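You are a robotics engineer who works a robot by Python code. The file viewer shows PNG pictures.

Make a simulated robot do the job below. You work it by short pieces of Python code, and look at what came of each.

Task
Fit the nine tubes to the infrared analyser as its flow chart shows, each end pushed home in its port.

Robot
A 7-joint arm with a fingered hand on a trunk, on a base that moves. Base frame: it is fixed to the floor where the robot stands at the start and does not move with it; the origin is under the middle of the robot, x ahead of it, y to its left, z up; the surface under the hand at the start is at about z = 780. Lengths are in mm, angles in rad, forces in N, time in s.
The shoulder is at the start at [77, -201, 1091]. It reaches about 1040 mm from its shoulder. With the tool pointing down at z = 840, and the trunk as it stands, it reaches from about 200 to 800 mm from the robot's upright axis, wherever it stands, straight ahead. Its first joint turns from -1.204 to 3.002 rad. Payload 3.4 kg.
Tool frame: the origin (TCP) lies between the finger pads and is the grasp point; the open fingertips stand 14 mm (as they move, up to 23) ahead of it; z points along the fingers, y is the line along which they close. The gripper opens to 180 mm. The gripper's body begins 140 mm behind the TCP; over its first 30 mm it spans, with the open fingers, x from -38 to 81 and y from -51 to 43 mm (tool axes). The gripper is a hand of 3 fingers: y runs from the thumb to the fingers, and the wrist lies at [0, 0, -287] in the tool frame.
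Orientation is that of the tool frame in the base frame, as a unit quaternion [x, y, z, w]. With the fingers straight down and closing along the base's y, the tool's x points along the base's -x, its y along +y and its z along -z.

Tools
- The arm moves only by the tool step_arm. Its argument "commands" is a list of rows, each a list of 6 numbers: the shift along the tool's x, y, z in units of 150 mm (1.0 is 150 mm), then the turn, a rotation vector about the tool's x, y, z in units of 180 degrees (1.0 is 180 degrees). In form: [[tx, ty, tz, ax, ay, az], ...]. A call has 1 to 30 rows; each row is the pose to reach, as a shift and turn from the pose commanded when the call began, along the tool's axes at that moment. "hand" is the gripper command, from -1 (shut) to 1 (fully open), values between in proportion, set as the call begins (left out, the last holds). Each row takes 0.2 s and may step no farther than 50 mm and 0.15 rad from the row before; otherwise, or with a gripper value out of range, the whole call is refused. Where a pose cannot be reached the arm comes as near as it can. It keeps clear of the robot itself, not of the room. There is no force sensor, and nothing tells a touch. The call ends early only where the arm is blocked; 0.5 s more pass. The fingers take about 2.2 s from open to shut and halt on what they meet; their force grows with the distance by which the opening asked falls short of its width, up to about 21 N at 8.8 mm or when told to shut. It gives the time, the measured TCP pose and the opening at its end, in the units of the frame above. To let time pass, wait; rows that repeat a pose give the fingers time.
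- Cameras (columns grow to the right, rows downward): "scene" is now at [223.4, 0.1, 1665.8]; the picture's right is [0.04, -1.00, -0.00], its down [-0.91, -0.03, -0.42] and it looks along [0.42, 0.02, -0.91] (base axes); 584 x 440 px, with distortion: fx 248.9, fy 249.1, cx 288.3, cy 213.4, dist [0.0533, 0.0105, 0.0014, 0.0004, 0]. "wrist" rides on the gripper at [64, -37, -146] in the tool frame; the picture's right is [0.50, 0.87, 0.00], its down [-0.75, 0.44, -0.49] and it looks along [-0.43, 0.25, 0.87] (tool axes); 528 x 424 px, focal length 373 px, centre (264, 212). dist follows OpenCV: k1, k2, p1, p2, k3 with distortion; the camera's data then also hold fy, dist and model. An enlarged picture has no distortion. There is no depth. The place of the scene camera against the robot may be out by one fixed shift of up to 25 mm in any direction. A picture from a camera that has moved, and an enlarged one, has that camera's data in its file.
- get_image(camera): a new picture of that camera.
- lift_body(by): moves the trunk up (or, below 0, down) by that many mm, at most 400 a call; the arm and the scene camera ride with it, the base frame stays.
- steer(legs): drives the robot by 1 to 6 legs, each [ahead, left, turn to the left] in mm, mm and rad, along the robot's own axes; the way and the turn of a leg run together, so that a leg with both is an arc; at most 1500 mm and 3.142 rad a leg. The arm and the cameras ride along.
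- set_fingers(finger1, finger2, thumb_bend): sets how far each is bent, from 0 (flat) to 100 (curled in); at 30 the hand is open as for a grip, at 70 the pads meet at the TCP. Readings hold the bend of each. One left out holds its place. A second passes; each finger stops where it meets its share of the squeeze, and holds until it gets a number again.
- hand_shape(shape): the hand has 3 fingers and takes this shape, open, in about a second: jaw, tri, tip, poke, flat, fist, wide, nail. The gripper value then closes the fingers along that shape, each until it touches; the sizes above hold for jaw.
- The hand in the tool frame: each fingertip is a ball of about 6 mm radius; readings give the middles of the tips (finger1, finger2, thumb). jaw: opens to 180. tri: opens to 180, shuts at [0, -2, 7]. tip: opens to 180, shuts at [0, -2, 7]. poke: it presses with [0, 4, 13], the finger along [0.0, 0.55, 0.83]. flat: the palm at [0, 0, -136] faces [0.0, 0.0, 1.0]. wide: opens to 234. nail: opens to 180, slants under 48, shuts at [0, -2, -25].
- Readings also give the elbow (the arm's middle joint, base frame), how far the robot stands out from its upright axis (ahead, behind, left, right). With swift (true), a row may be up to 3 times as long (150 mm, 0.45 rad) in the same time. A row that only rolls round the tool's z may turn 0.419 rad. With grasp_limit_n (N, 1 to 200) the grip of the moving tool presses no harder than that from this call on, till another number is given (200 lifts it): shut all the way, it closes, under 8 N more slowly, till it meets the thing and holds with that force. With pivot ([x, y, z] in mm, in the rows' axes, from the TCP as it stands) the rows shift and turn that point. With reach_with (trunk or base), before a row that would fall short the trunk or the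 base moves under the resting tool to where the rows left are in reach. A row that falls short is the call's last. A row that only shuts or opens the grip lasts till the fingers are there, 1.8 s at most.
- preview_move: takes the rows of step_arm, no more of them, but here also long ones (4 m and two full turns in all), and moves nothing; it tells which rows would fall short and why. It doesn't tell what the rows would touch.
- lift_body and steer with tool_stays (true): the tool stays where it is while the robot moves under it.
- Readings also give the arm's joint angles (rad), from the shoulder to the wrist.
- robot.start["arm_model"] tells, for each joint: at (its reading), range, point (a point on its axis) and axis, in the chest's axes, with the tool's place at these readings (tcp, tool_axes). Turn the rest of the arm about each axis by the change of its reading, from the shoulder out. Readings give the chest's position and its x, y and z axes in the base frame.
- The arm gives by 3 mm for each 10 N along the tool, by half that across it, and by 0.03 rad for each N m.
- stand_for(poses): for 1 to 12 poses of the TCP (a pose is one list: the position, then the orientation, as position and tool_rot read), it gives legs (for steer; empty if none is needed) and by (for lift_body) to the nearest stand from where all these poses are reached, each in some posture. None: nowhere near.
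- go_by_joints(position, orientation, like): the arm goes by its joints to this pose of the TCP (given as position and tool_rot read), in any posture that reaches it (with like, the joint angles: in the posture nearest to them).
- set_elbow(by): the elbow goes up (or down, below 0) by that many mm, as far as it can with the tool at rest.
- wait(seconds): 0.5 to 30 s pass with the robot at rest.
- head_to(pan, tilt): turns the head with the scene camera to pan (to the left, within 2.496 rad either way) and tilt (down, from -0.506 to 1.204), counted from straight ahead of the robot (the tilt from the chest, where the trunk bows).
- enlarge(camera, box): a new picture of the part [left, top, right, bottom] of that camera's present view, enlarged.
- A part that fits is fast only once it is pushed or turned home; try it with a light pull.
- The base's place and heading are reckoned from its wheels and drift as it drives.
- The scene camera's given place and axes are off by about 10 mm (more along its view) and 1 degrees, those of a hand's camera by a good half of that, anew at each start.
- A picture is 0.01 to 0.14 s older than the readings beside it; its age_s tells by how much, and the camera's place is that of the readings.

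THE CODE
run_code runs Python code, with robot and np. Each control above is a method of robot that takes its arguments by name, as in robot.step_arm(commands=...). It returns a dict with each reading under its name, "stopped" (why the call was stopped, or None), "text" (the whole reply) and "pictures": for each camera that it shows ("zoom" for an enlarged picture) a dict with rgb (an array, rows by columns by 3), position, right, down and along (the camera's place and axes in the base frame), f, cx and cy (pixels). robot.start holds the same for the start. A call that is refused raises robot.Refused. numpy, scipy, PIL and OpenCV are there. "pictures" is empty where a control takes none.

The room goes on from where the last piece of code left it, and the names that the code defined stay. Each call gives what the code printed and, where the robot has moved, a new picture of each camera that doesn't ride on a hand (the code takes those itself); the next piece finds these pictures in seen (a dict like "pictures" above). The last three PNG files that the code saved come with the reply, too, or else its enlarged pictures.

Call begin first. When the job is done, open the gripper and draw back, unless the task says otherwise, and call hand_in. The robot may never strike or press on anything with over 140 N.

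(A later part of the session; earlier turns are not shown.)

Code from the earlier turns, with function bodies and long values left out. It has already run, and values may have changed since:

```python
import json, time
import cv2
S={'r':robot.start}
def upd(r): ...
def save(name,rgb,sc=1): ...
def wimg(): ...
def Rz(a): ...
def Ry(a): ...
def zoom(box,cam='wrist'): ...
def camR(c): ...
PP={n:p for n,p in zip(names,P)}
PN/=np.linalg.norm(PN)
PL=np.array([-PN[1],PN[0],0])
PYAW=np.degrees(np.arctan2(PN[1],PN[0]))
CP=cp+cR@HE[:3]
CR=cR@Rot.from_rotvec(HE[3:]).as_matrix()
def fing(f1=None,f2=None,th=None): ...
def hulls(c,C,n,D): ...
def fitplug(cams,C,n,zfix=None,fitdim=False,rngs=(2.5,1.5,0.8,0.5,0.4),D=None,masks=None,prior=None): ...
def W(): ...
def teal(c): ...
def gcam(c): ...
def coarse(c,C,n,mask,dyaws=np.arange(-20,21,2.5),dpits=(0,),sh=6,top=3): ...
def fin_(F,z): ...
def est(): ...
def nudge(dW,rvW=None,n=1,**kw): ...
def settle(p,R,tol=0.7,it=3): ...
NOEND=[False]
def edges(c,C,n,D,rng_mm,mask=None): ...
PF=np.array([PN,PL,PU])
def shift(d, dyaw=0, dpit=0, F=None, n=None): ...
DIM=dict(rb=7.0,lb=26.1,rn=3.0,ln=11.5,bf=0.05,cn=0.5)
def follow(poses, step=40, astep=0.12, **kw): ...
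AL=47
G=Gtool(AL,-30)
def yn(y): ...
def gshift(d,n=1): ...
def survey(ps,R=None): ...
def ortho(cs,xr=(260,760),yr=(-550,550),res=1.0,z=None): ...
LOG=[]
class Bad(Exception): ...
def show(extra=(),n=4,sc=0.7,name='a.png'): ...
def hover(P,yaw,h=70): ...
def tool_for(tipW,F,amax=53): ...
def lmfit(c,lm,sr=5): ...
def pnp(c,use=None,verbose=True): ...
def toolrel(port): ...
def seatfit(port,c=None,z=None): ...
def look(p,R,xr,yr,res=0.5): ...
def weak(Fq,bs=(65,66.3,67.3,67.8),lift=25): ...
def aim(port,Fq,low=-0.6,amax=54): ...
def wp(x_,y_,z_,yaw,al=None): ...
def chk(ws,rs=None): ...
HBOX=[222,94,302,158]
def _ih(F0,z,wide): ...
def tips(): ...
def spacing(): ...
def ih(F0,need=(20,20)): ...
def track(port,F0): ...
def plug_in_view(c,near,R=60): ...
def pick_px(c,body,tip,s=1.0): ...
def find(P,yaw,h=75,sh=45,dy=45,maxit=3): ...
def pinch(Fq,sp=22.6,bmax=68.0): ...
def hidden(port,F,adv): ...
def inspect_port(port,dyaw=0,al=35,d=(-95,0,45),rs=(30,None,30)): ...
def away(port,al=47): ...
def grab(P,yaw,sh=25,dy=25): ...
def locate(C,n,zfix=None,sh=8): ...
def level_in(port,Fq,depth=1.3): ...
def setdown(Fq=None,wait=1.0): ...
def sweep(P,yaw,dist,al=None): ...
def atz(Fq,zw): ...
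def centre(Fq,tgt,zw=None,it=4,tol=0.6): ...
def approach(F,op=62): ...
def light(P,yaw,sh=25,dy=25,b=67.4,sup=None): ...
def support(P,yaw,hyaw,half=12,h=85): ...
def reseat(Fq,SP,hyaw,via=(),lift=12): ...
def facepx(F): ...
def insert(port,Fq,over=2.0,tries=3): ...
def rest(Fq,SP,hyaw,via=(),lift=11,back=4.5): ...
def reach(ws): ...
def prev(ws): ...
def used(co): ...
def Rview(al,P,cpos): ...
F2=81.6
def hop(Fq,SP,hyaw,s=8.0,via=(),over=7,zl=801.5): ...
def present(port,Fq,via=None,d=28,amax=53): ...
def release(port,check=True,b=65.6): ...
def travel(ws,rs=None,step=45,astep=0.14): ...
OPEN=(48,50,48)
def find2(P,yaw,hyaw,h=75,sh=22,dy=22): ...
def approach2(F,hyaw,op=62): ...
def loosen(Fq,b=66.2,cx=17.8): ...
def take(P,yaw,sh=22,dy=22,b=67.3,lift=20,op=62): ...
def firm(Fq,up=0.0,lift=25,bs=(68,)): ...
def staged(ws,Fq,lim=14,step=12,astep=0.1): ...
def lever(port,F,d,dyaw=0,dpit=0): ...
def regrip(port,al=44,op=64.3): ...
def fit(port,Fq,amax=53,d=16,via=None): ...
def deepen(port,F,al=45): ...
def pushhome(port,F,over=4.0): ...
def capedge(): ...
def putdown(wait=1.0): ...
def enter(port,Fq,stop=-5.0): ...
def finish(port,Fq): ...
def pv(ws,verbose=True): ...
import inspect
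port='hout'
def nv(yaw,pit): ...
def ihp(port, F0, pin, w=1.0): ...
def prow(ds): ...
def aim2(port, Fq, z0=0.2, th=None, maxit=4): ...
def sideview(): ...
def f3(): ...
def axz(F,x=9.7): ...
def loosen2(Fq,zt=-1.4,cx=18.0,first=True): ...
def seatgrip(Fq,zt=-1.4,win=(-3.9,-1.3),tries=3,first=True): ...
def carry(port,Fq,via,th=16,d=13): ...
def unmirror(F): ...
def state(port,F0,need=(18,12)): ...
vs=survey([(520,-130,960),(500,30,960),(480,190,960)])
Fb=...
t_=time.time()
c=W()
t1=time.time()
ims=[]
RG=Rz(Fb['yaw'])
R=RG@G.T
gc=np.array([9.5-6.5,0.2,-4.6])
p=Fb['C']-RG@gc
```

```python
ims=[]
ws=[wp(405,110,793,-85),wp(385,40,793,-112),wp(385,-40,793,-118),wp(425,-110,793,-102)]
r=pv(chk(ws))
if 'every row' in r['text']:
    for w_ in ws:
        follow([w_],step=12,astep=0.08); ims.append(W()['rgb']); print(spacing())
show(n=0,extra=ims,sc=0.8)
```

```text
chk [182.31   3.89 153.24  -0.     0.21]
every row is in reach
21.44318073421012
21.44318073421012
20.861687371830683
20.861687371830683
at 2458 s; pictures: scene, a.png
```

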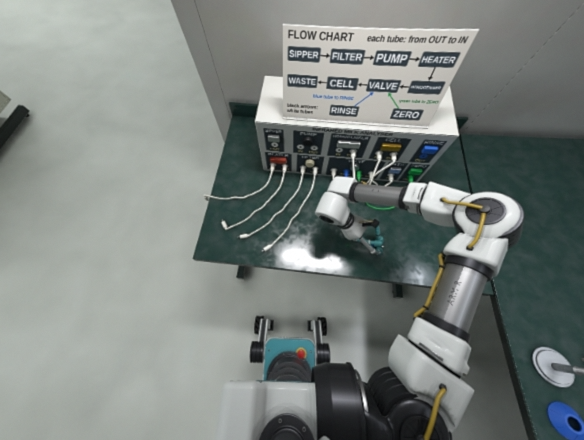

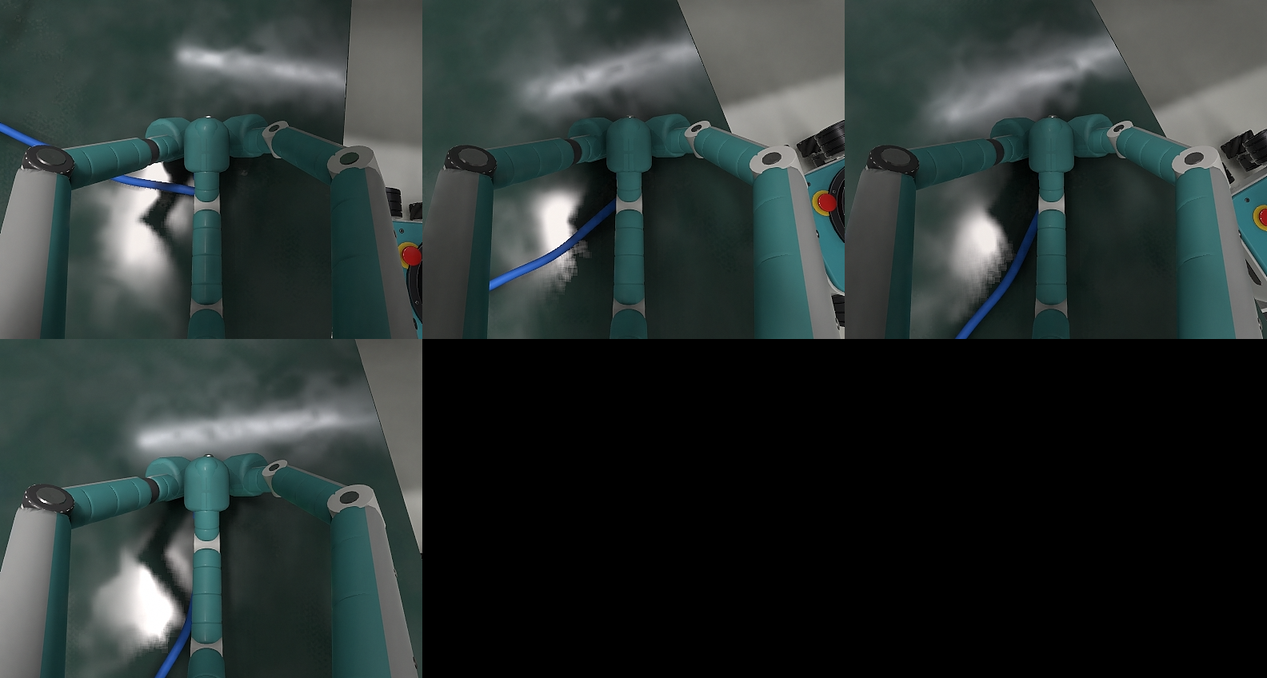

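```python
follow([wp(465,-140,793,-88)],step=12,astep=0.08); putdown()
vs=survey([(520,-170,960),(500,10,960)])
save('a.png',ortho(vs,xr=(330,720),yr=(-330,250),res=0.5))
```

```text
at 2471 s; pictures: scene, a.png
```

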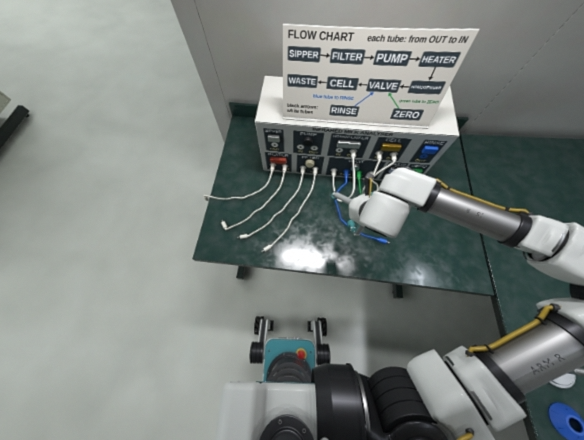

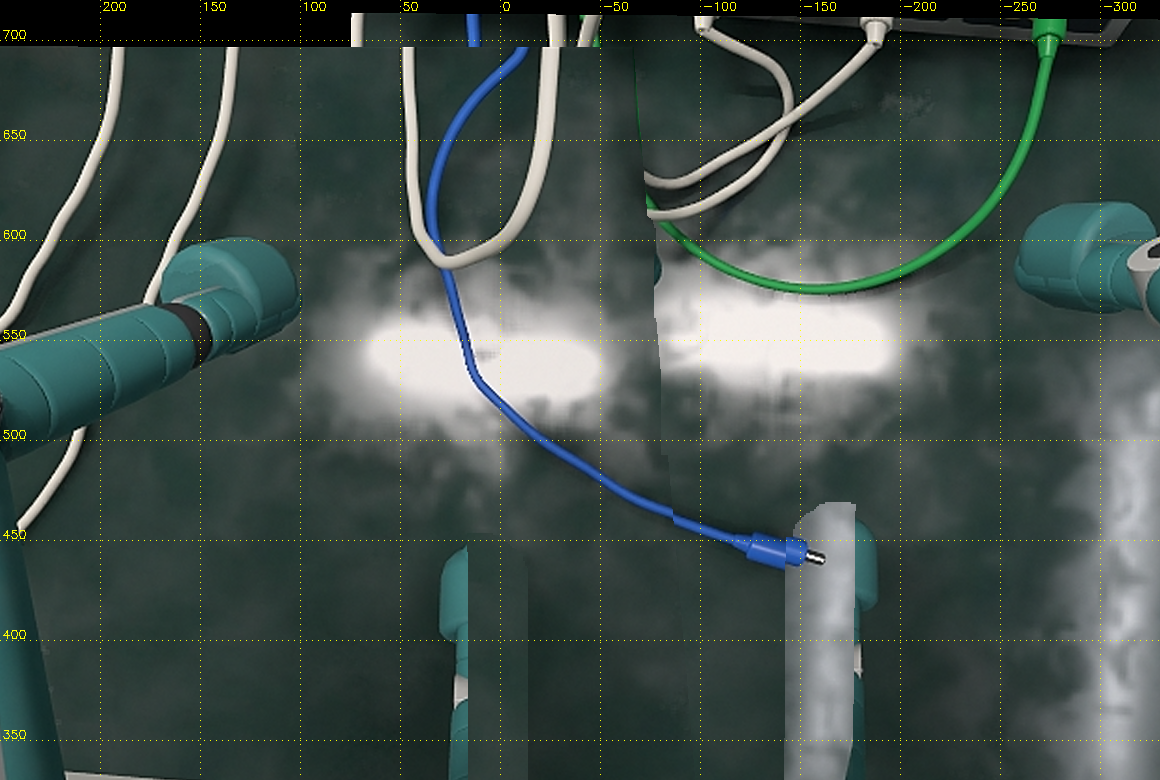

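```python
z=S['Fq']['z']; F0=S['Fq']
t_=time.time(); m=teal(z); print('teal',time.time()-t_)
t_=time.time(); NOEND[0]=True; F=fitplug([z],F0['C'],F0['n'],rngs=(1.0,0.6,0.4,0.25),masks=[m]); NOEND[0]=False; print('fit',time.time()-t_)
t_=time.time(); cs=coarse(z,F0['C'],F0['n'],m,dyaws=np.arange(-10,11,2.5),dpits=(0,8),sh=4,top=3); print('coarse',time.time()-t_)
t_=time.time(); F=fin_(F,z); print('fin',time.time()-t_)
t_=time.time(); c2,ob,dx=pnp(c,verbose=False) ; print('pnp',time.time()-t_)
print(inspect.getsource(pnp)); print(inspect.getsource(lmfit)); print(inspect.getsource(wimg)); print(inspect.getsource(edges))
```

```text
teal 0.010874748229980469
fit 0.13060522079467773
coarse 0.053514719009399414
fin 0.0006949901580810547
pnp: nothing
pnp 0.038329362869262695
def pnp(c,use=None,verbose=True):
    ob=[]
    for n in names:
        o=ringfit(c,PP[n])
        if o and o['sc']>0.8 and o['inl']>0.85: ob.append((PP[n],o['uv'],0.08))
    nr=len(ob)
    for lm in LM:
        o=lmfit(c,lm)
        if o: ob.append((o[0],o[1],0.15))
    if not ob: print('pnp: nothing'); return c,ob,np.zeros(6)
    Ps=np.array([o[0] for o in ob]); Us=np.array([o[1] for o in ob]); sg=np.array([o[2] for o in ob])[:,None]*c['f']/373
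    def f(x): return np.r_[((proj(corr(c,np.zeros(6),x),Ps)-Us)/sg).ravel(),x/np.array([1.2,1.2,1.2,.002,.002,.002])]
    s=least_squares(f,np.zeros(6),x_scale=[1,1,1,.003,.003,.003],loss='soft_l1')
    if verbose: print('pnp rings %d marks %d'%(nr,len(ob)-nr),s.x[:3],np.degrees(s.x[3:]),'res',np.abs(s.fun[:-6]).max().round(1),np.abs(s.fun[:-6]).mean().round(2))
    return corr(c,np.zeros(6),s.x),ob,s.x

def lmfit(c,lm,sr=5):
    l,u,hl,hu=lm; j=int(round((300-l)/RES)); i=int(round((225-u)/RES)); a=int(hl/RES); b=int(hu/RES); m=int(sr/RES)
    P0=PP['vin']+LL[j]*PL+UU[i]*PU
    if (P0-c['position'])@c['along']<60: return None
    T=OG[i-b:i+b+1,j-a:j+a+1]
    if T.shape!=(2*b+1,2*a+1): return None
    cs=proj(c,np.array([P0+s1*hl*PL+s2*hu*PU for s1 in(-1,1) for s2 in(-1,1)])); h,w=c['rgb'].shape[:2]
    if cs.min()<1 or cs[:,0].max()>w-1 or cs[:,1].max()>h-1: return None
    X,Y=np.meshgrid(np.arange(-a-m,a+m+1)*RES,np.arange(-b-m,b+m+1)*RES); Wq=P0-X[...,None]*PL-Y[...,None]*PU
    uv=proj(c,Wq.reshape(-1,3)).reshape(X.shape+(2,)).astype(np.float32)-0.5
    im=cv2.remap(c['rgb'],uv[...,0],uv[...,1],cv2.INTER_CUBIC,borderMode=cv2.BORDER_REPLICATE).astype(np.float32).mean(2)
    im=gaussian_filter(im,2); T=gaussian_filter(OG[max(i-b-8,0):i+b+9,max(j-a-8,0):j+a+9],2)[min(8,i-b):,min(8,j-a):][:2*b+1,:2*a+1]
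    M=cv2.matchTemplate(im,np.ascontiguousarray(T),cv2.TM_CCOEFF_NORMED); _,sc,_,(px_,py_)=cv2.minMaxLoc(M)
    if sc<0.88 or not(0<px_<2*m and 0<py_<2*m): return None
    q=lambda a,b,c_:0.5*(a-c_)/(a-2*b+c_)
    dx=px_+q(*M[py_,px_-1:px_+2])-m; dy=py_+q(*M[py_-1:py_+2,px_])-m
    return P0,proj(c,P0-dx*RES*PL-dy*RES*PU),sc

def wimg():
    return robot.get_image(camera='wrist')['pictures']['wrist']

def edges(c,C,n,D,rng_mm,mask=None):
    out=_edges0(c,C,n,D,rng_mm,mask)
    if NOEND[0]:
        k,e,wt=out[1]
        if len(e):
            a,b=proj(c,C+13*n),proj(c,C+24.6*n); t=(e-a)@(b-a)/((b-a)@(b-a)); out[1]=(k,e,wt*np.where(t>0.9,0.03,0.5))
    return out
at 2471 s; pictures: none, as the robot has not moved
```

```python
def loosen2(Fq,zt=-1.4,cx=None,first=True):
    cx=cx or CX[0]
    if first: nudge(Fq['tp']+[0,0,795.6]-est()[0])
    fing(66,None,66); Fq=ih(dict(C=Fq['C']+[0,0,0.5],n=Fq['n']),need=(15,8))
    for i in range(5):
        pe=est()[0]; C=Fq['C']; d=np.array([np.clip(C[0]-cx,-2,2),np.clip((C[1]-Fq['n'][1]*8-0.1)*0.6,-1.5,1.5),np.clip(axz(Fq)-zt,790.3-pe[2],3)])
        if np.abs(d/[1.1,1.0,0.45]).max()<1: break
        gshift(d*[0.8,1,0.85]); Fq=ih(dict(C=Fq['C']-d*0.8,n=Fq['n']),need=(15,8))
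    print('  tcp z %.1f axis z %.1f'%(est()[0][2],axz(Fq))); return Fq
CX=[19.5]
def fstate(port,F0,need=(18,12)):
    z=zoom(HBOX); t=time.time(); c=W(); z=gcam(z); m=teal(z); NOEND[0]=True
    try: F=fitplug([z],F0['C'],F0['n'],rngs=(1.6,1.0,0.6,0.4,0.25),masks=[m])
    except ValueError: F=None
    finally: NOEND[0]=False
    if F is None or F['inl'][0][0]+0.6*F['inl'][0][1]<56:
        for wide in(False,True):
            F_=_ih(F0,z,wide)
            if F_ and(F is None or F_['score']>F['inl'][0][0]+0.6*F['inl'][0][1]): F=F_
            if F is not None and F['inl'][0][0]+0.6*F['inl'][0][1]>=52: break
    if F is None: LOG.append(z['rgb']); raise Bad('no plug')
    F=fin_(F,z); LOG.append(F['im'])
    if F['inl'][0][0]<need[0] or F['inl'][0][1]<need[1]: print(F['C'],F['inl']); raise Bad('poor fit')
    F=unmirror(F); c,ob,dx=pnp(c,verbose=False); R=camR(c)@CR.T; p=c['position']-R@CP
    RG=R@G; tip=p+RG@(F['C']+24.6*F['n']); n=RG@F['n']
    F.update(p=p,R=R,tipW=tip,nW=n,rel=PF@(tip-PP[port]),ang=np.degrees([np.arctan2(n@PL,n@PN),np.arcsin(n[2])]),c=c,nob=len(ob),tool=PF@(p-PP[port]),t=S['r']['t'])
    print('t %.1f C'%F['t'],F['C'],'yaw %.1f pit %.1f'%(F['yaw'],F['pit']),F['inl'],'az %.1f | tip'%axz(F),F['rel'],'ang',F['ang'],'m',len(ob),'tool',F['tool']); S['Fq']=F; return F
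def pitched(F,dp):
    pin=F['C']-F['n']*(F['C'][0]-9.8)/F['n'][0]; n=nv(F['yaw'],F['pit']+dp); C=pin+n*np.linalg.norm(F['C']-pin)
    return dict(C=C,n=n,yaw=F['yaw'],pit=F['pit']+dp,tip=C+24.6*n)
def rush(port,Fq,via,tilt=55,dp=6,d=10,z0=-0.6):
    Fp=pitched(Fq,dp); A=Rz(Fp['yaw'])@Ry(-(min(tilt-AL,Fp['pit']))); RG=Rz(PYAW)@A.T; R=RG@G.T; p=PP[port]-d*PN+[0,0,-1.5]-RG@Fp['tip']
    ws=list(via)+[(p-20*PN-[0,0,10],R),(p,R)]
    r=pv(chk(ws))
    if 'every row' not in r['text']: raise Bad('reach')
    follow(ws,step=30,astep=0.145); Fq=fstate(port,Fp); return home_in(port,Fq,z0,tilt)
def home_in(port,Fq,z0=-0.6,tilt=55,rate=1.5):
    for i in range(5):
        L=np.linalg.norm(Fq['C']+24.6*Fq['n']-[9.8,0,-3]); up=np.radians(rate)*L   # tip rise per second
        e=np.array([-4.0,0,z0-up*3.6])-Fq['rel']; al=np.degrees(np.arcsin(-Fq['R'][2,2])); dpi=np.clip(max(-Fq['ang'][1]-rate*3,al-tilt-2),-6,0) if i==0 else 0
        shift(e*([1,1,1] if i==0 else [0.9,0.85,0.85]),-Fq['ang'][0] if abs(Fq['ang'][0])>1.5 and i<2 else 0,dpi,Fq,n=2 if i==0 else 1)
        F=fstate(port,pitched(Fq,rate*2)); dt=F['t']-Fq['t']; rate=float(np.clip((F['pit']-Fq['pit'])/dt,0,3.5)); Fq=F; up=np.radians(rate)*L
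        e=np.array([-0.6,0,z0-up*1.6])-Fq['rel']; print('   rate %.1f dt %.1f'%(rate,dt),e)
        if Fq['ang'][1]>23 or abs(axz(Fq)+2.8)>3.5: raise Bad('steep')
        if np.abs(e[1:]).max()<1.6 and 1.5<e[0]<6 and Fq['nob']>=2: break
    else: raise Bad('aim')
    prow([e*[0.4,0.9,0.9],e*[1,0.9,0.9],e*[1,0.9,0.9]+[1.5,0,0],e*[1,0.9,0.9]+[2.8,0,0.2]])
    F=track(port,pitched(Fq,rate*1.5)); print('   tip',F['rel'],'slip %.1f'%((facepx(F)-facepx(Fq))[1]/13.5)); S['Fq']=F; return F
LOG.clear(); port='rinse'
try:
    travel([hover((444,-138),-102,80)],OPEN)
    Fq=take((444,-138),-102,b=67,lift=24); S['Fq']=Fq
    Fq=staged([wp(495,-135,815,-75),wp(540,-125,816,-55)],Fq,lim=14)
    c=W(); save('b.png',ortho([c],xr=(520,660),yr=(-240,-60),res=0.25,z=787))
except Bad as e: print('BAD',e)
show(n=2,extra=[W()['rgb']],sc=0.8)
```

```text
chk [166.73  39.78 156.7   -0.     0.16]
every row is in reach
plug [ 446.44 -137.04  784.51] yaw -106.6 pit -0.8 [[125, 43]]
ih C [18.11 -0.92 -6.36] yaw -0.3 pit 0.7 [[41, 42]] tips mid [13.87  0.63  3.77] sp 42.1
ih C [17.8   0.08 -5.23] yaw -0.2 pit 0.7 [[43, 42]] tips mid [13.87  0.63  3.77] sp 42.1
ih C [17.65  1.23 -5.91] yaw -0.2 pit 0.7 [[41, 42]] tips mid [13.87  0.63  3.77] sp 42.1
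ih C [17.64  1.23 -5.93] yaw -0.2 pit 0.6 [[41, 42]] tips mid [13.87  0.63  3.77] sp 42.1
ih C [17.99 -0.16 -5.87] yaw -0.2 pit 0.5 [[42, 42]] tips mid [13.87  0.63  3.77] sp 42.1
  centred [17.69 -0.18 -5.09]
  tcp [ 451.73 -120.8   790.43]
ih C [16.89 -0.62 -6.14] yaw -0.6 pit 0.8 [[38, 42]] tips mid [ 9.12 -0.21 -0.31] sp 23.4
ih C [16.86 -0.3  -5.12] yaw -2.3 pit 3.4 [[40, 44]] tips mid [ 9.2   0.52 -0.03] sp 22.0
ih C [16.76 -0.34 -4.82] yaw -3.3 pit 3.9 [[40, 45]] tips mid [ 9.2   0.52 -0.03] sp 22.0
ih C [16.63 -0.35 -4.41] yaw -3.2 pit 4.7 [[40, 29]] tips mid [ 9.2   0.52 -0.03] sp 22.0
at 2489 s; pictures: scene, b.png, a.png
```

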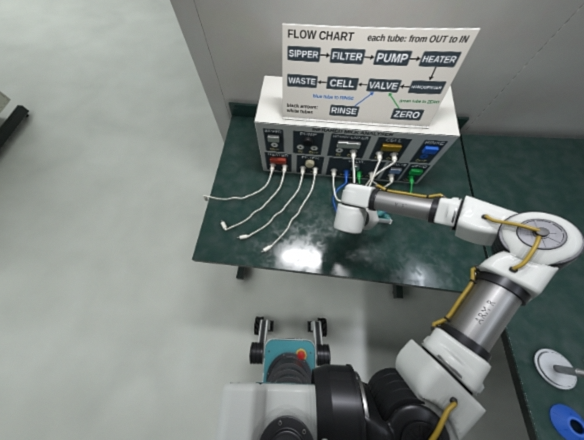

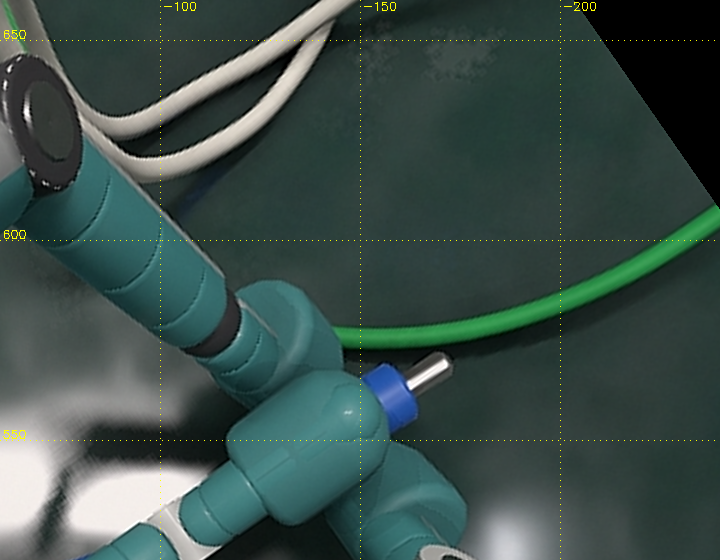

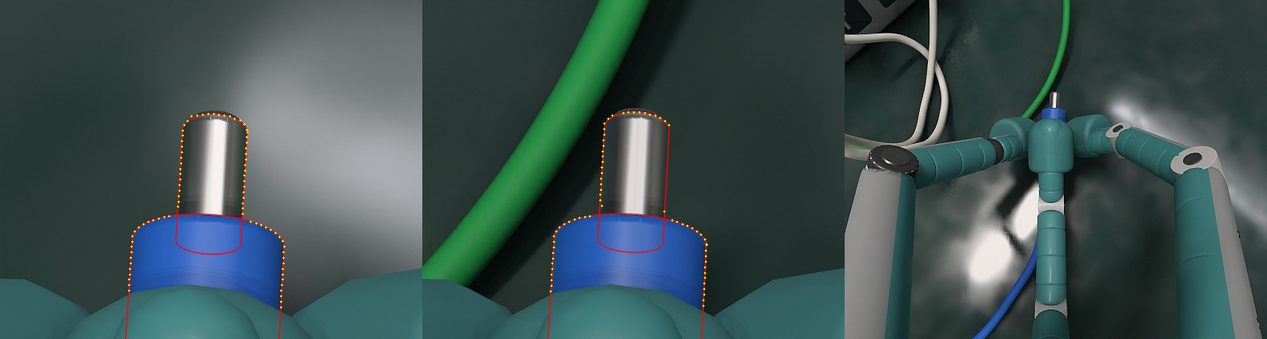

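```python
try:
    Fq=hop(Fq,(575.7,-155),-48,s=7.0,over=1,zl=811); S['Fq']=Fq
    Fq=seatgrip(Fq)
except Bad as e: print('BAD',e)
show(n=5,extra=[W()['rgb']],sc=0.8)
via=[wp(555,-170,830,-42,50),wp(560,-222,875,-28,52),wp(620,-245,928,-10,54)]
p,R=tool_for(PP[port]-10*PN,pitched(Fq,6),55); pv(chk(via+[(p,R)])); print(S['r']['chest position'])
```

```text
chk [ 89.79  21.96 170.72  -0.     0.37]
every row is in reach
ih C [16.58 -0.34 -4.6 ] yaw -3.2 pit 3.4 [[37, 34]] tips mid [ 9.2   0.52 -0.03] sp 22.0
ih C [15.55 -1.89 -3.88] yaw -5.1 pit 5.7 [[38, 40]] tips mid [10.97 -0.38 -0.23] sp 28.5
ih C [17.25 -1.44 -0.12] yaw -5.7 pit 6.6 [[50, 42]] tips mid [10.97 -0.38 -0.23] sp 28.5
ih C [18.31 -1.37 -0.75] yaw -6.3 pit 7.2 [[52, 44]] tips mid [10.97 -0.38 -0.23] sp 28.5
ih C [19.82 -1.71  0.05] yaw -6.8 pit 7.6 [[59, 45]] tips mid [10.97 -0.38 -0.23] sp 28.5
  tcp z 793.9 axis z -1.3
ih C [18.8  -2.07 -2.12] yaw -3.9 pit 6.5 [[53, 44]] tips mid [ 9.09 -1.1  -2.12] sp 22.3
  closed: axis z -3.2 [67.0, 81.0, 68.0]
chk [ 19.67  18.46 162.3   -0.     0.46]
every row is in reach
[-0.4, 196.7, 1122.1]
at 2498 s; pictures: scene, a.png
```

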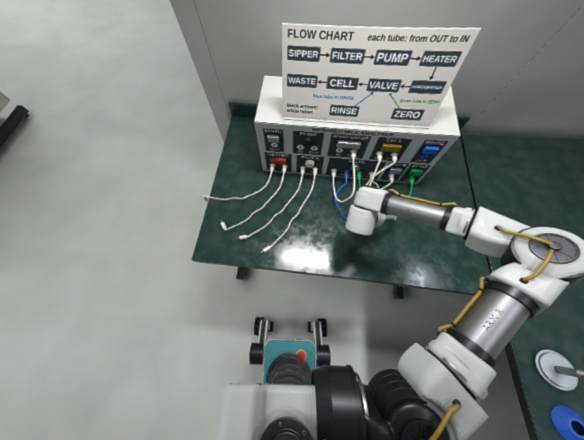

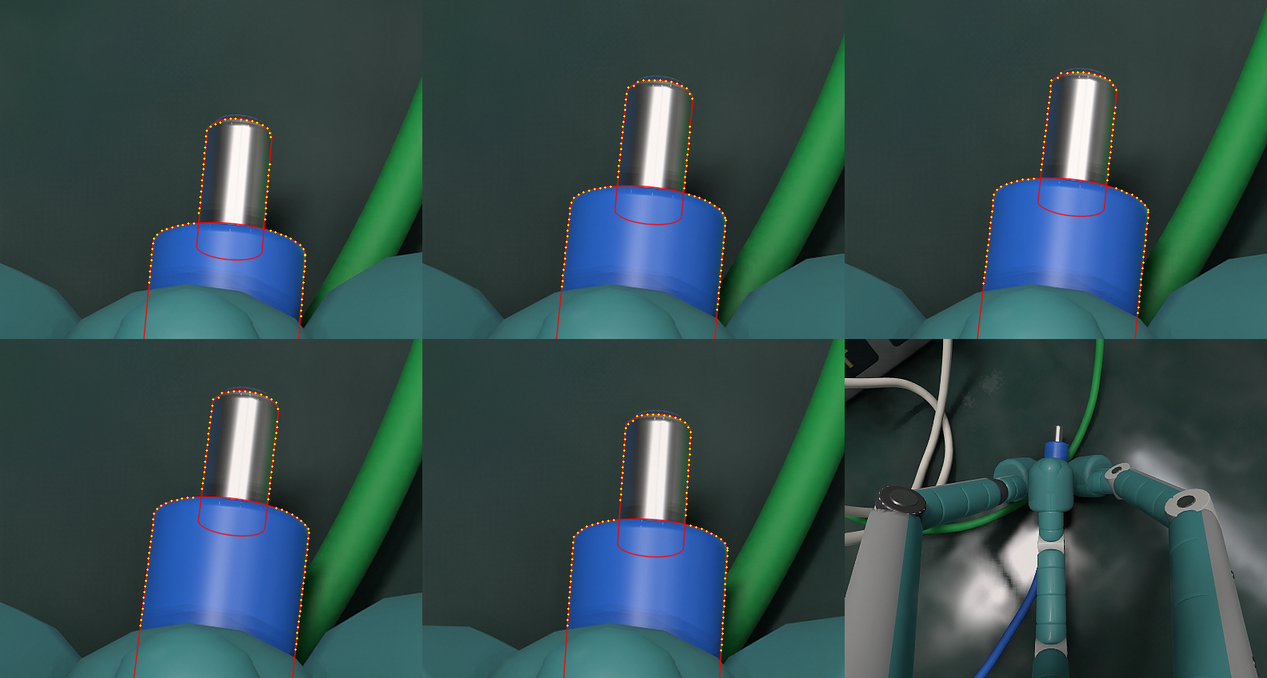

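```python
LOG.clear()
try:
    Fq=rush(port,Fq,[wp(566,-150,812,-48,47)]+via)
except Bad as e: print('BAD',e)
show(n=5,extra=[W()['rgb']],sc=0.9)
```

```text
chk [ 19.67  12.68 161.8   -0.     0.42]
every row is in reach
t 2500.6 C [18.55 -2.09 -1.69] yaw -7.4 pit 11.9 [[53, 50]] az -3.6 | tip [-11.16  -3.37  -1.63] ang [-3.94  4.15] m 3 tool [-53.88  -0.7    0.8 ]
pnp: nothing
t 2501.6 C [19.02 -2.15 -2.09] yaw -8.1 pit 16.8 [[50, 40]] az -4.9 | tip [-4.5   0.4  -2.82] ang [-0.45  6.95] m 0 tool [-47.41   0.3   -0.44]
   rate 3.5 dt 1.0 [ 3.9  -0.4  -1.07]
pnp: nothing
t 2502.2 C [18.54 -2.09 -1.67] yaw -7.7 pit 13.0 [[54, 40]] az -3.7 | tip [-5.14  0.42 -8.59] ang [-0.22  3.15] m 0 tool [-47.79   0.23  -5.09]
   rate 0.0 dt 0.6 [ 4.54 -0.42  7.99]
pnp: nothing
t 2503.0 C [18.47 -2.1  -1.55] yaw -8.1 pit 13.3 [[54, 47]] az -3.6 | tip [-3.39 -1.02 -2.63] ang [-0.6   3.44] m 0 tool [-45.98  -1.02   0.62]
   rate 0.3 dt 0.8 [2.79 1.02 1.71]
pnp: nothing
t 2503.5 C [18.49 -2.1  -1.58] yaw -8.0 pit 13.3 [[54, 42]] az -3.7 | tip [-4.25 -0.11 -1.09] ang [-0.48  3.48] m 0 tool [-46.86  -0.16   2.17]
   rate 0.1 dt 0.5 [3.65 0.11 0.42]
t 2504.1 C [18.48 -2.11 -1.56] yaw -8.0 pit 13.3 [[54, 44]] az -3.7 | tip [-2.66  0.13  1.47] ang [-0.48  3.48] m 3 tool [-45.27   0.09   4.68]
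   rate 0.0 dt 0.6 [ 2.06 -0.13 -2.07]
BAD aim
at 2504 s; pictures: scene, a.png
```

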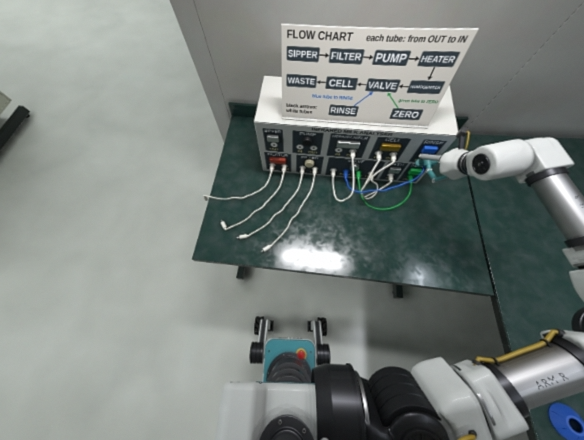

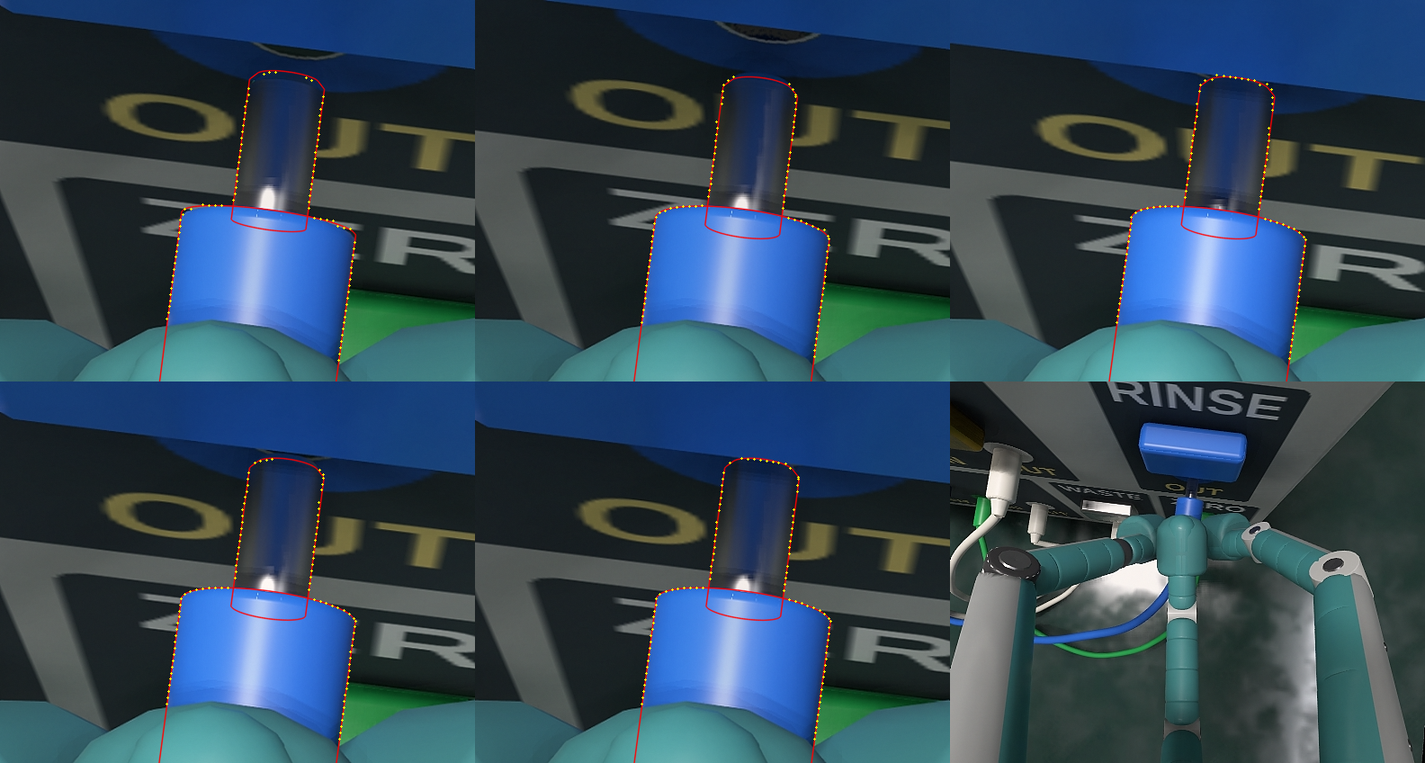

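```python
LOG.clear()
try:
    shift([-4,0,-1.5],0,4,Fq,n=2); Fq=fstate(port,Fq)
    e=np.array([-5,0,-0.8])-Fq['rel']; shift(e); Fq=fstate(port,Fq); Fq=fstate(port,Fq)
    c,ob,dx=pnp(W()); print([ (PF@(o[0]-PP[port])).round().tolist() for o in ob])
except Bad as e: print('BAD',e)
show(n=2,extra=[W()['rgb']],sc=1.0)
```

```text
Traceback (most recent call last):
  File "code291", line 3, in <module>
    shift([-4,0,-1.5],0,4,Fq,n=2); Fq=fstate(port,Fq)
    ~~~~~^^^^^^^^^^^^^^^^^^^^^^^^
  File "code36", line 18, in shift
    a=F['p']-F['tipW']; dW=dW+Rot.from_rotvec(rv).apply(a)-a
      ~^^^^^
KeyError: 'p'
at 2504 s; pictures: none, as the robot has not moved
```

```python
LOG.clear(); Fq=S['Fq']
try:
    shift([-4,0,-1.5],0,4,Fq,n=2); Fq=fstate(port,Fq)
    e=np.array([-5,0,-0.8])-Fq['rel']; shift(e); Fq=fstate(port,Fq); Fq=fstate(port,Fq)
    c,ob,dx=pnp(W()); print([ (PF@(o[0]-PP[port])).round().tolist() for o in ob])
except Bad as e: print('BAD',e)
show(n=2,extra=[W()['rgb']],sc=1.0)
```

```text
t 2504.8 C [18.44 -2.09 -1.47] yaw -7.9 pit 13.3 [[54, 46]] az -3.5 | tip [-5.94 -0.32 -0.86] ang [-0.38  6.94] m 4 tool [-48.64  -0.41  -0.33]
t 2505.4 C [18.45 -2.09 -1.49] yaw -7.8 pit 13.4 [[54, 46]] az -3.6 | tip [-5.67  0.53 -0.62] ang [-0.32  7.16] m 4 tool [-48.37   0.42  -0.19]
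t 2505.4 C [18.45 -2.09 -1.49] yaw -7.8 pit 13.4 [[54, 47]] az -3.6 | tip [-5.67  0.53 -0.61] ang [-0.32  7.16] m 4 tool [-48.37   0.41  -0.18]
pnp rings 0 marks 4 [ 0.3  -0.04  0.4 ] [-0.01 -0.05 -0.  ] res 0.8 0.22
[[-0.0, 65.0, -56.0], [-0.0, 105.0, -158.0], [-0.0, 30.0, -40.0], [-0.0, 73.0, -38.0]]
at 2505 s; pictures: scene, a.png
```

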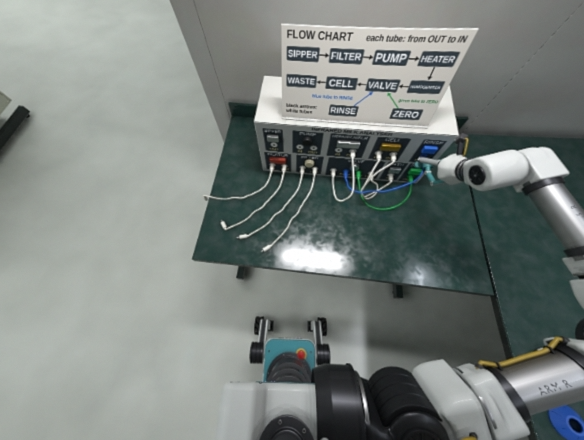

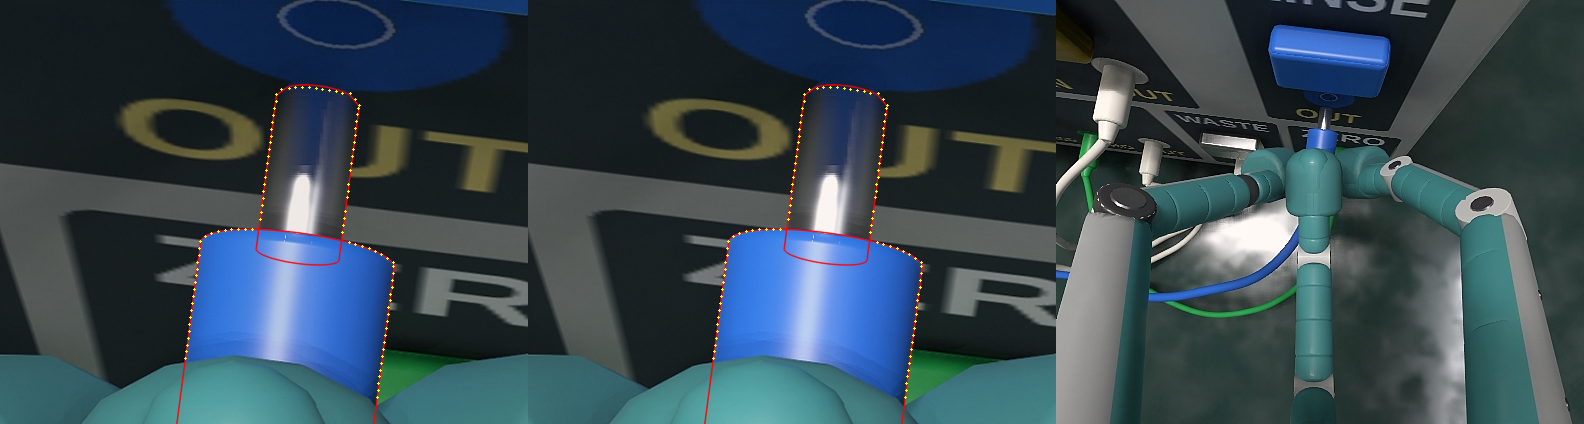

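```python
LOG.clear()
try:
    shift([2.8,-0.5,0.1]); Fq=fstate(port,Fq); u0=facepx(Fq)
    e=np.array([-0.6,0,-0.4])-Fq['rel']; e[1:]*=0.8
    prow([e,e+[1.4,0,0],e+[2.6,0,0.2]]); F=track(port,Fq); print(F['rel'],'slip',(facepx(F)-u0)/13.5); S['Fq']=F
except Bad as e: print('BAD',e)
show(n=2,extra=[W()['rgb']],sc=1.0)
```

```text
t 2506.1 C [19.6  -2.19 -2.55] yaw -8.3 pit 22.2 [[53, 45]] az -6.6 | tip [-2.21  0.91  3.01] ang [-0.63 16.02] m 3 tool [-45.18   0.88   0.9 ]
face [-12.11  -0.39  -3.9 ] ang [-1.36 10.16] tool [-42.09  -0.23  -2.45] C [17.32 -2.06 -1.85] [[48, 44]] 4
[-0.79 -0.66 -1.88] slip [0.07 2.03]
at 2509 s; pictures: scene, a.png
```

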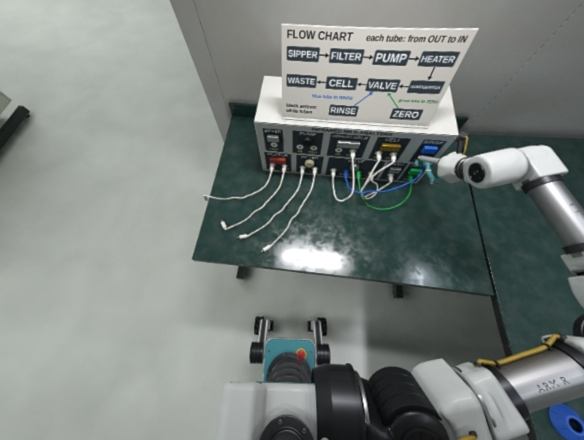

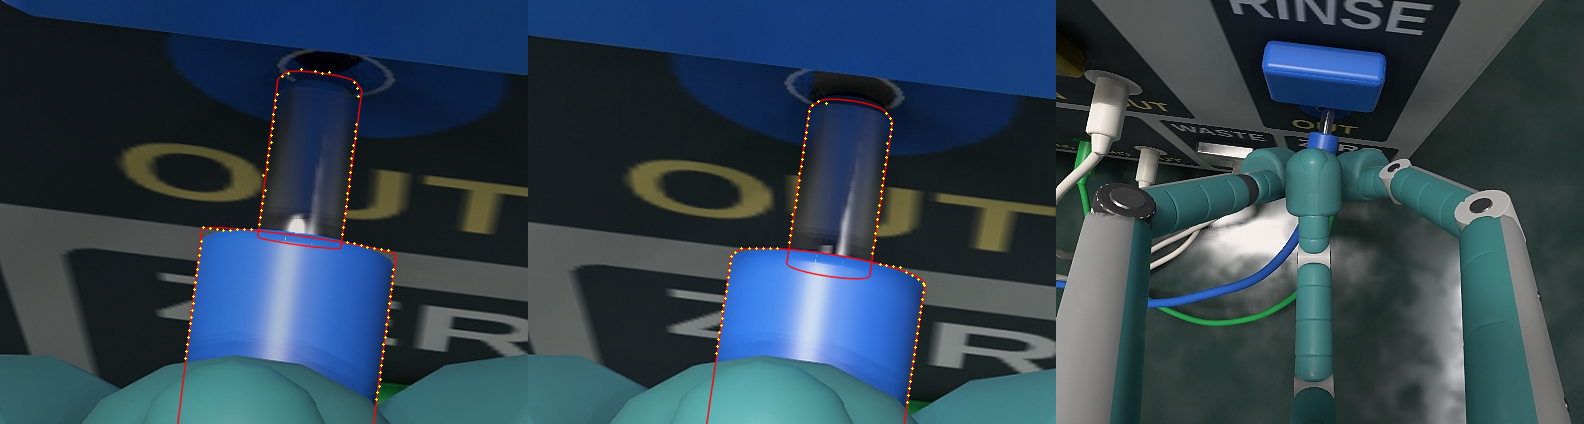

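```python
LOG.clear()
try:
    prow([[-4,0,0],[-7,0.3,2.0]]); Fq=fstate(port,dict(C=np.array([17.3,-2.0,-1.6]),n=nv(-8,15)))
    e=np.array([-5.5,0,-0.5])-Fq['rel']; shift(e*0.9); Fq=fstate(port,Fq)
except Bad as e: print('BAD',e)
show(n=2,extra=[Fq['z']['rgb']],sc=1.0)
```

```text
unmirrored C [17.82 -2.18 -2.27] pit 26.9 [[44, 51]]
t 2509.6 C [17.82 -2.18 -2.27] yaw -12.0 pit 26.9 [[44, 51]] az -6.5 | tip [-7.62 -2.24  5.29] ang [-4.02 20.74] m 3 tool [-48.17  -0.71   0.78]
   unmirrored C [16.73 -2.02 -1.35] pit 19.3 [[48, 44]]
t 2510.4 C [16.73 -2.02 -1.35] yaw -11.3 pit 19.3 [[48, 44]] az -3.9 | tip [-5.12 -0.39 -3.04] ang [-3.64 13.09] m 4 tool [-45.63   1.02  -5.43]
at 2510 s; pictures: scene, a.png
```

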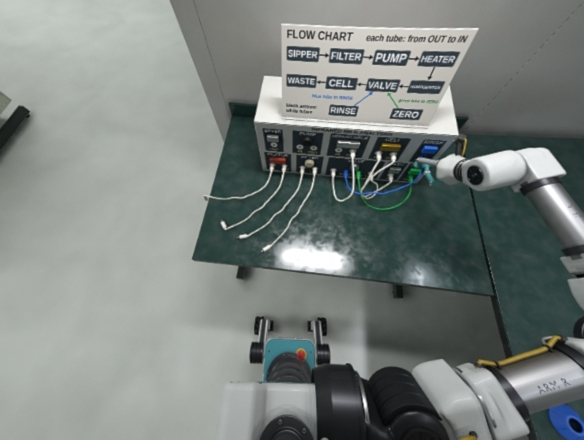

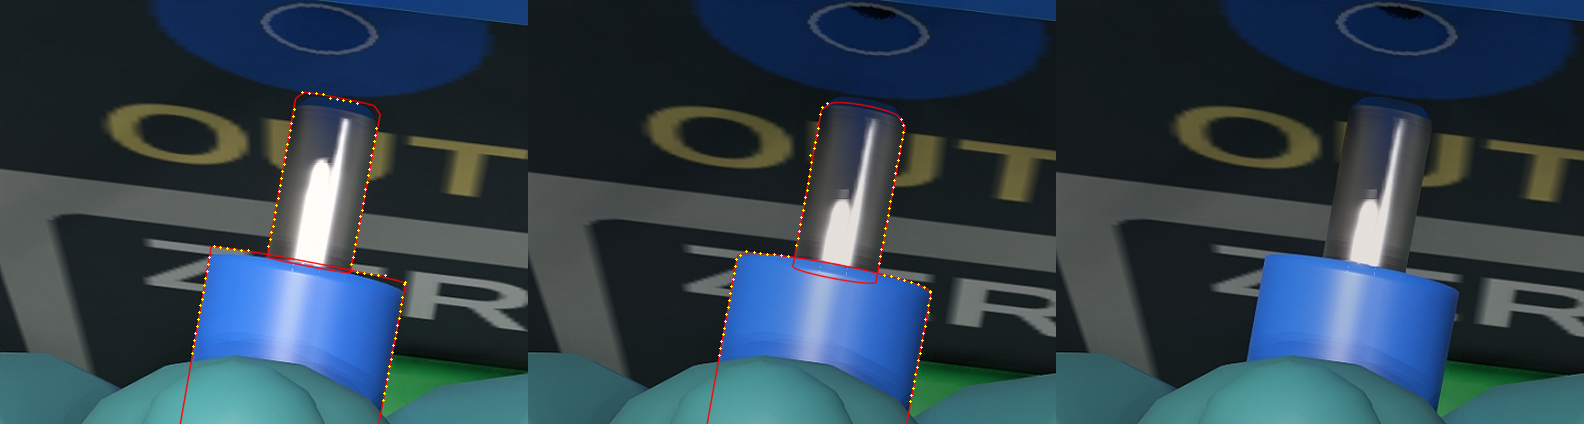

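```python
def bstate(port,F0):
    z=gcam(zoom(HBOX)); c=W(); m=teal(z); g=z['rgb'].astype(float); b=np.clip(g[...,2]-0.5*(g[...,0]+g[...,1])-15,0,55)*4.5
    zb=dict(z); zb['rgb']=np.repeat(b[...,None],3,2).astype(np.uint8)
    Hs=hulls(z,F0['C'],F0['n'],DIM); mk=[]
    for H in Hs[:2]:
        a=np.zeros(m.shape,np.uint8); cv2.fillConvexPoly(a,np.round(np.array(H)).astype(np.int32).reshape(-1,2),1); mk.append(a)
    mo=m|(cv2.dilate(mk[0],np.ones((51,51)))>0); mb=m|(cv2.dilate(mk[1],np.ones((17,17)))>0)
    NOEND[0]=True
    try: F=fitplug([z,zb],F0['C'],F0['n'],rngs=(1.4,0.8,0.5,0.3),masks=[mo,mb],prior=lambda C,n:[(C[2]-n[2]/n[0]*(C[0]-9.7)+3.7)*0.25])
    finally: NOEND[0]=False
    inl=F['inl']; F['E']=[[F['E'][1][0],F['E'][0][1]]]; F['inl']=[[inl[1][0],inl[0][1]]]; F=fin_(F,z); LOG.append(F['im'])
    c,ob,dx=pnp(c,verbose=False); R=camR(c)@CR.T; p=c['position']-R@CP; RG=R@G; tip=p+RG@(F['C']+24.6*F['n']); n=RG@F['n']
    F.update(p=p,R=R,tipW=tip,nW=n,rel=PF@(tip-PP[port]),ang=np.degrees([np.arctan2(n@PL,n@PN),np.arcsin(n[2])]),c=c,nob=len(ob),tool=PF@(p-PP[port]),t=S['r']['t'],face=PF@(tip-11.55*n-PP[port]))
    print('t %.1f C'%F['t'],F['C'],'yaw %.1f pit %.1f'%(F['yaw'],F['pit']),F['inl'],'az %.1f | tip'%axz(F),F['rel'],'ang',F['ang'],'m',len(ob),'tool',F['tool']); S['Fq']=F; return F
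LOG.clear()
try:
    Fq=bstate(port,Fq)
    shift(np.array([-5,0,-0.4])-Fq['rel'],2.5,-2,Fq); Fq=bstate(port,Fq)
except Bad as e: print('BAD',e)
show(n=2,extra=[Fq['z']['rgb']],sc=1.0)
```

```text
t 2510.4 C [16.61 -1.99 -1.05] yaw -11.3 pit 18.9 [[46, 39]] az -3.5 | tip [-5.18 -0.41 -2.85] ang [-3.67 12.75] m 4 tool [-45.65   1.01  -5.41]
t 2511.3 C [16.56 -2.02 -0.98] yaw -11.8 pit 19.7 [[46, 38]] az -3.5 | tip [-5.06  0.85  0.24] ang [-1.46 11.81] m 2 tool [-45.5    0.66  -1.52]
at 2511 s; pictures: scene, a.png
```

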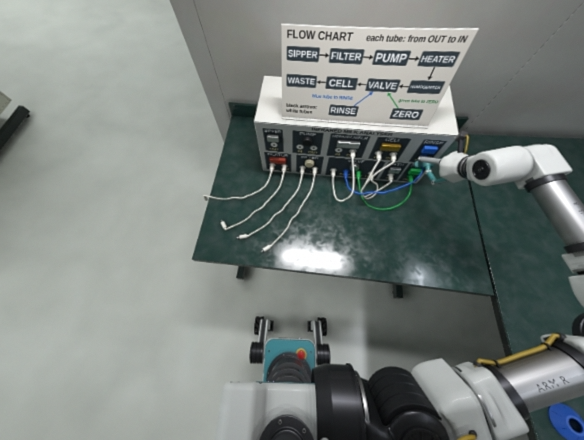

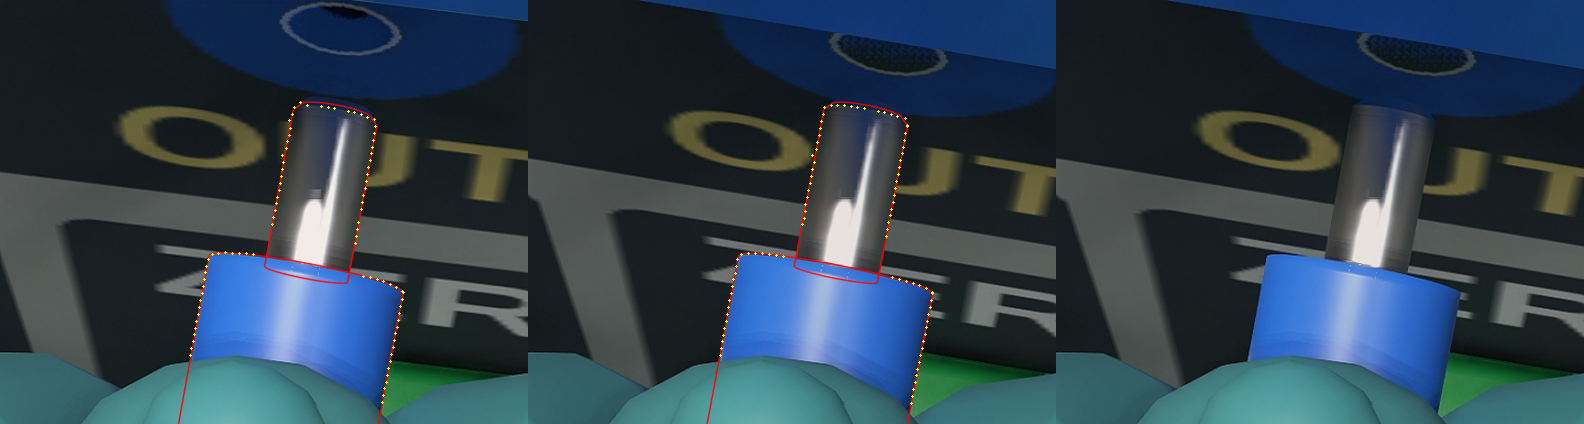

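```python
LOG.clear()
try:
    e=np.array([4.4,-0.75,-0.7]); u0=facepx(Fq)
    prow([e*[0.5,1,1],e,e+[1.4,0,0],e+[2.6,0,0.2]]); Fq=bstate(port,Fq); print('slip',(facepx(Fq)-u0)/13.5)
except Bad as e: print('BAD',e)
show(n=1,extra=[Fq['z']['rgb']],sc=1.2)
```

```text
t 2512.3 C [16.41 -2.04 -0.68] yaw -12.1 pit 21.5 [[46, 30]] az -3.4 | tip [ 0.67 -0.23  0.53] ang [-1.75 13.6 ] m 3 tool [-39.49  -0.28  -2.27]
slip [ 0.07 -0.02]
at 2512 s; pictures: scene, a.png
```

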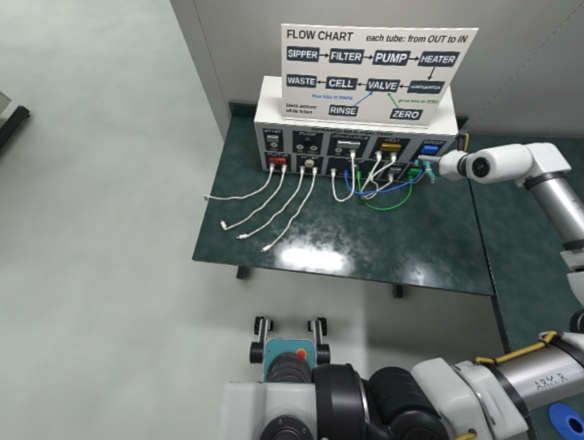

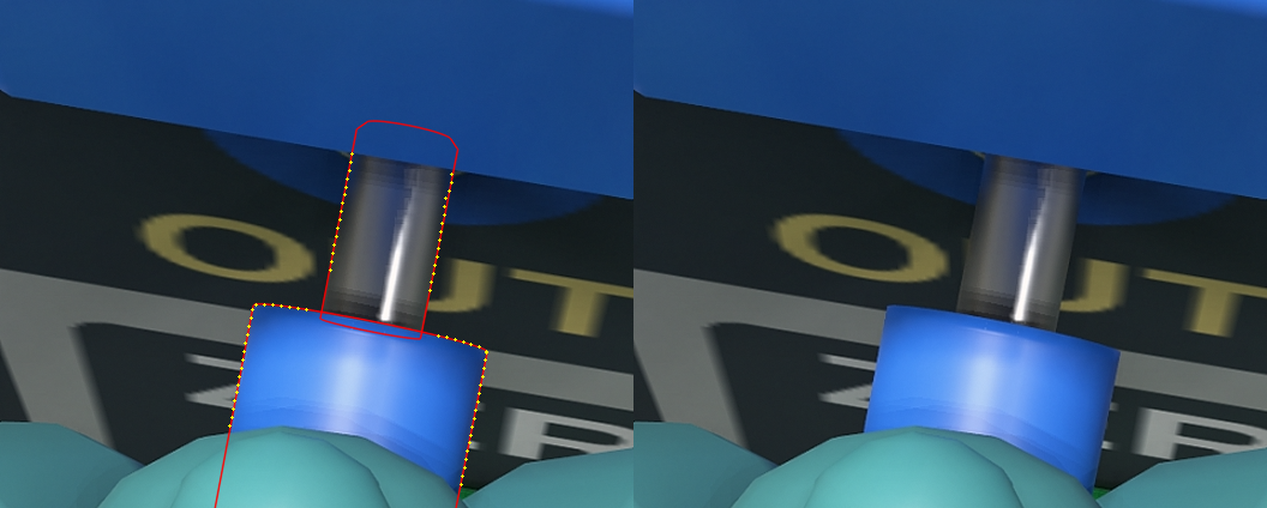

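```python
LOG.clear()
def leverin(port,Fq,stf,first=1.5):
    shift([first,0,-0.1]); F=stf(port,Fq); sl=(facepx(F)-facepx(Fq))[1]/13.5; print('   slip %.1f'%sl); Fq=F
    if sl>0.8 and Fq['rel'][0]<1.3: raise Bad('on the lip')
    for i in range(8):
        if Fq['face'][0]>-4.2: break
        L=Fq['C'][0]-9.8+24; up=np.clip(np.radians(Fq['ang'][1])*L*0.6,0,2.2); lat=np.clip(np.radians(Fq['ang'][0])*L*0.4,-0.7,0.7)
        adv=0.7 if Fq['ang'][1]>9 else 1.3 if Fq['ang'][1]>5 else 1.8
        shift([adv,lat,up]); F=stf(port,pitched(Fq,-np.degrees(up/L)*0.8))
        if F['face'][0]<Fq['face'][0]-1 or np.abs(F['C']-Fq['C']).max()>2.5: raise Bad('odd')
        Fq=F
        if Fq['C'][0]<13.5: raise Bad('slipping')
    return Fq
try:
    Fq=leverin(port,Fq,bstate)
except Bad as e: print('BAD',e)
show(n=6,sc=0.8)
```

```text
t 2512.8 C [16.35 -2.   -0.51] yaw -12.0 pit 23.3 [[46, 26]] az -3.4 | tip [ 1.53 -0.3   0.95] ang [-1.59 15.42] m 3 tool [-38.4   -0.45  -2.81]
   slip -0.0
t 2513.5 C [16.44 -1.93 -1.06] yaw -11.5 pit 20.3 [[46, 17]] az -3.6 | tip [ 3.04 -0.14  1.17] ang [-1.13 12.42] m 3 tool [-37.2   -0.56  -0.77]
t 2514.0 C [16.66 -1.9  -1.59] yaw -11.0 pit 16.7 [[46, 12]] az -3.7 | tip [ 3.69 -0.24  1.23] ang [-0.72  8.81] m 3 tool [-36.97  -0.89   1.35]
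t 2514.7 C [16.82 -1.86 -2.46] yaw -10.6 pit 10.5 [[45, 0]] az -3.8 | tip [ 5.07 -0.08  0.86] ang [-0.45  2.65] m 3 tool [-35.88  -0.89   4.49]
t 2515.4 C [16.83 -1.9  -2.57] yaw -10.9 pit 9.8 [[37, 7]] az -3.8 | tip [ 7.51 -0.02  0.21] ang [-0.78  1.85] m 3 tool [-33.46  -0.65   4.31]
at 2515 s; pictures: scene, a.png
```

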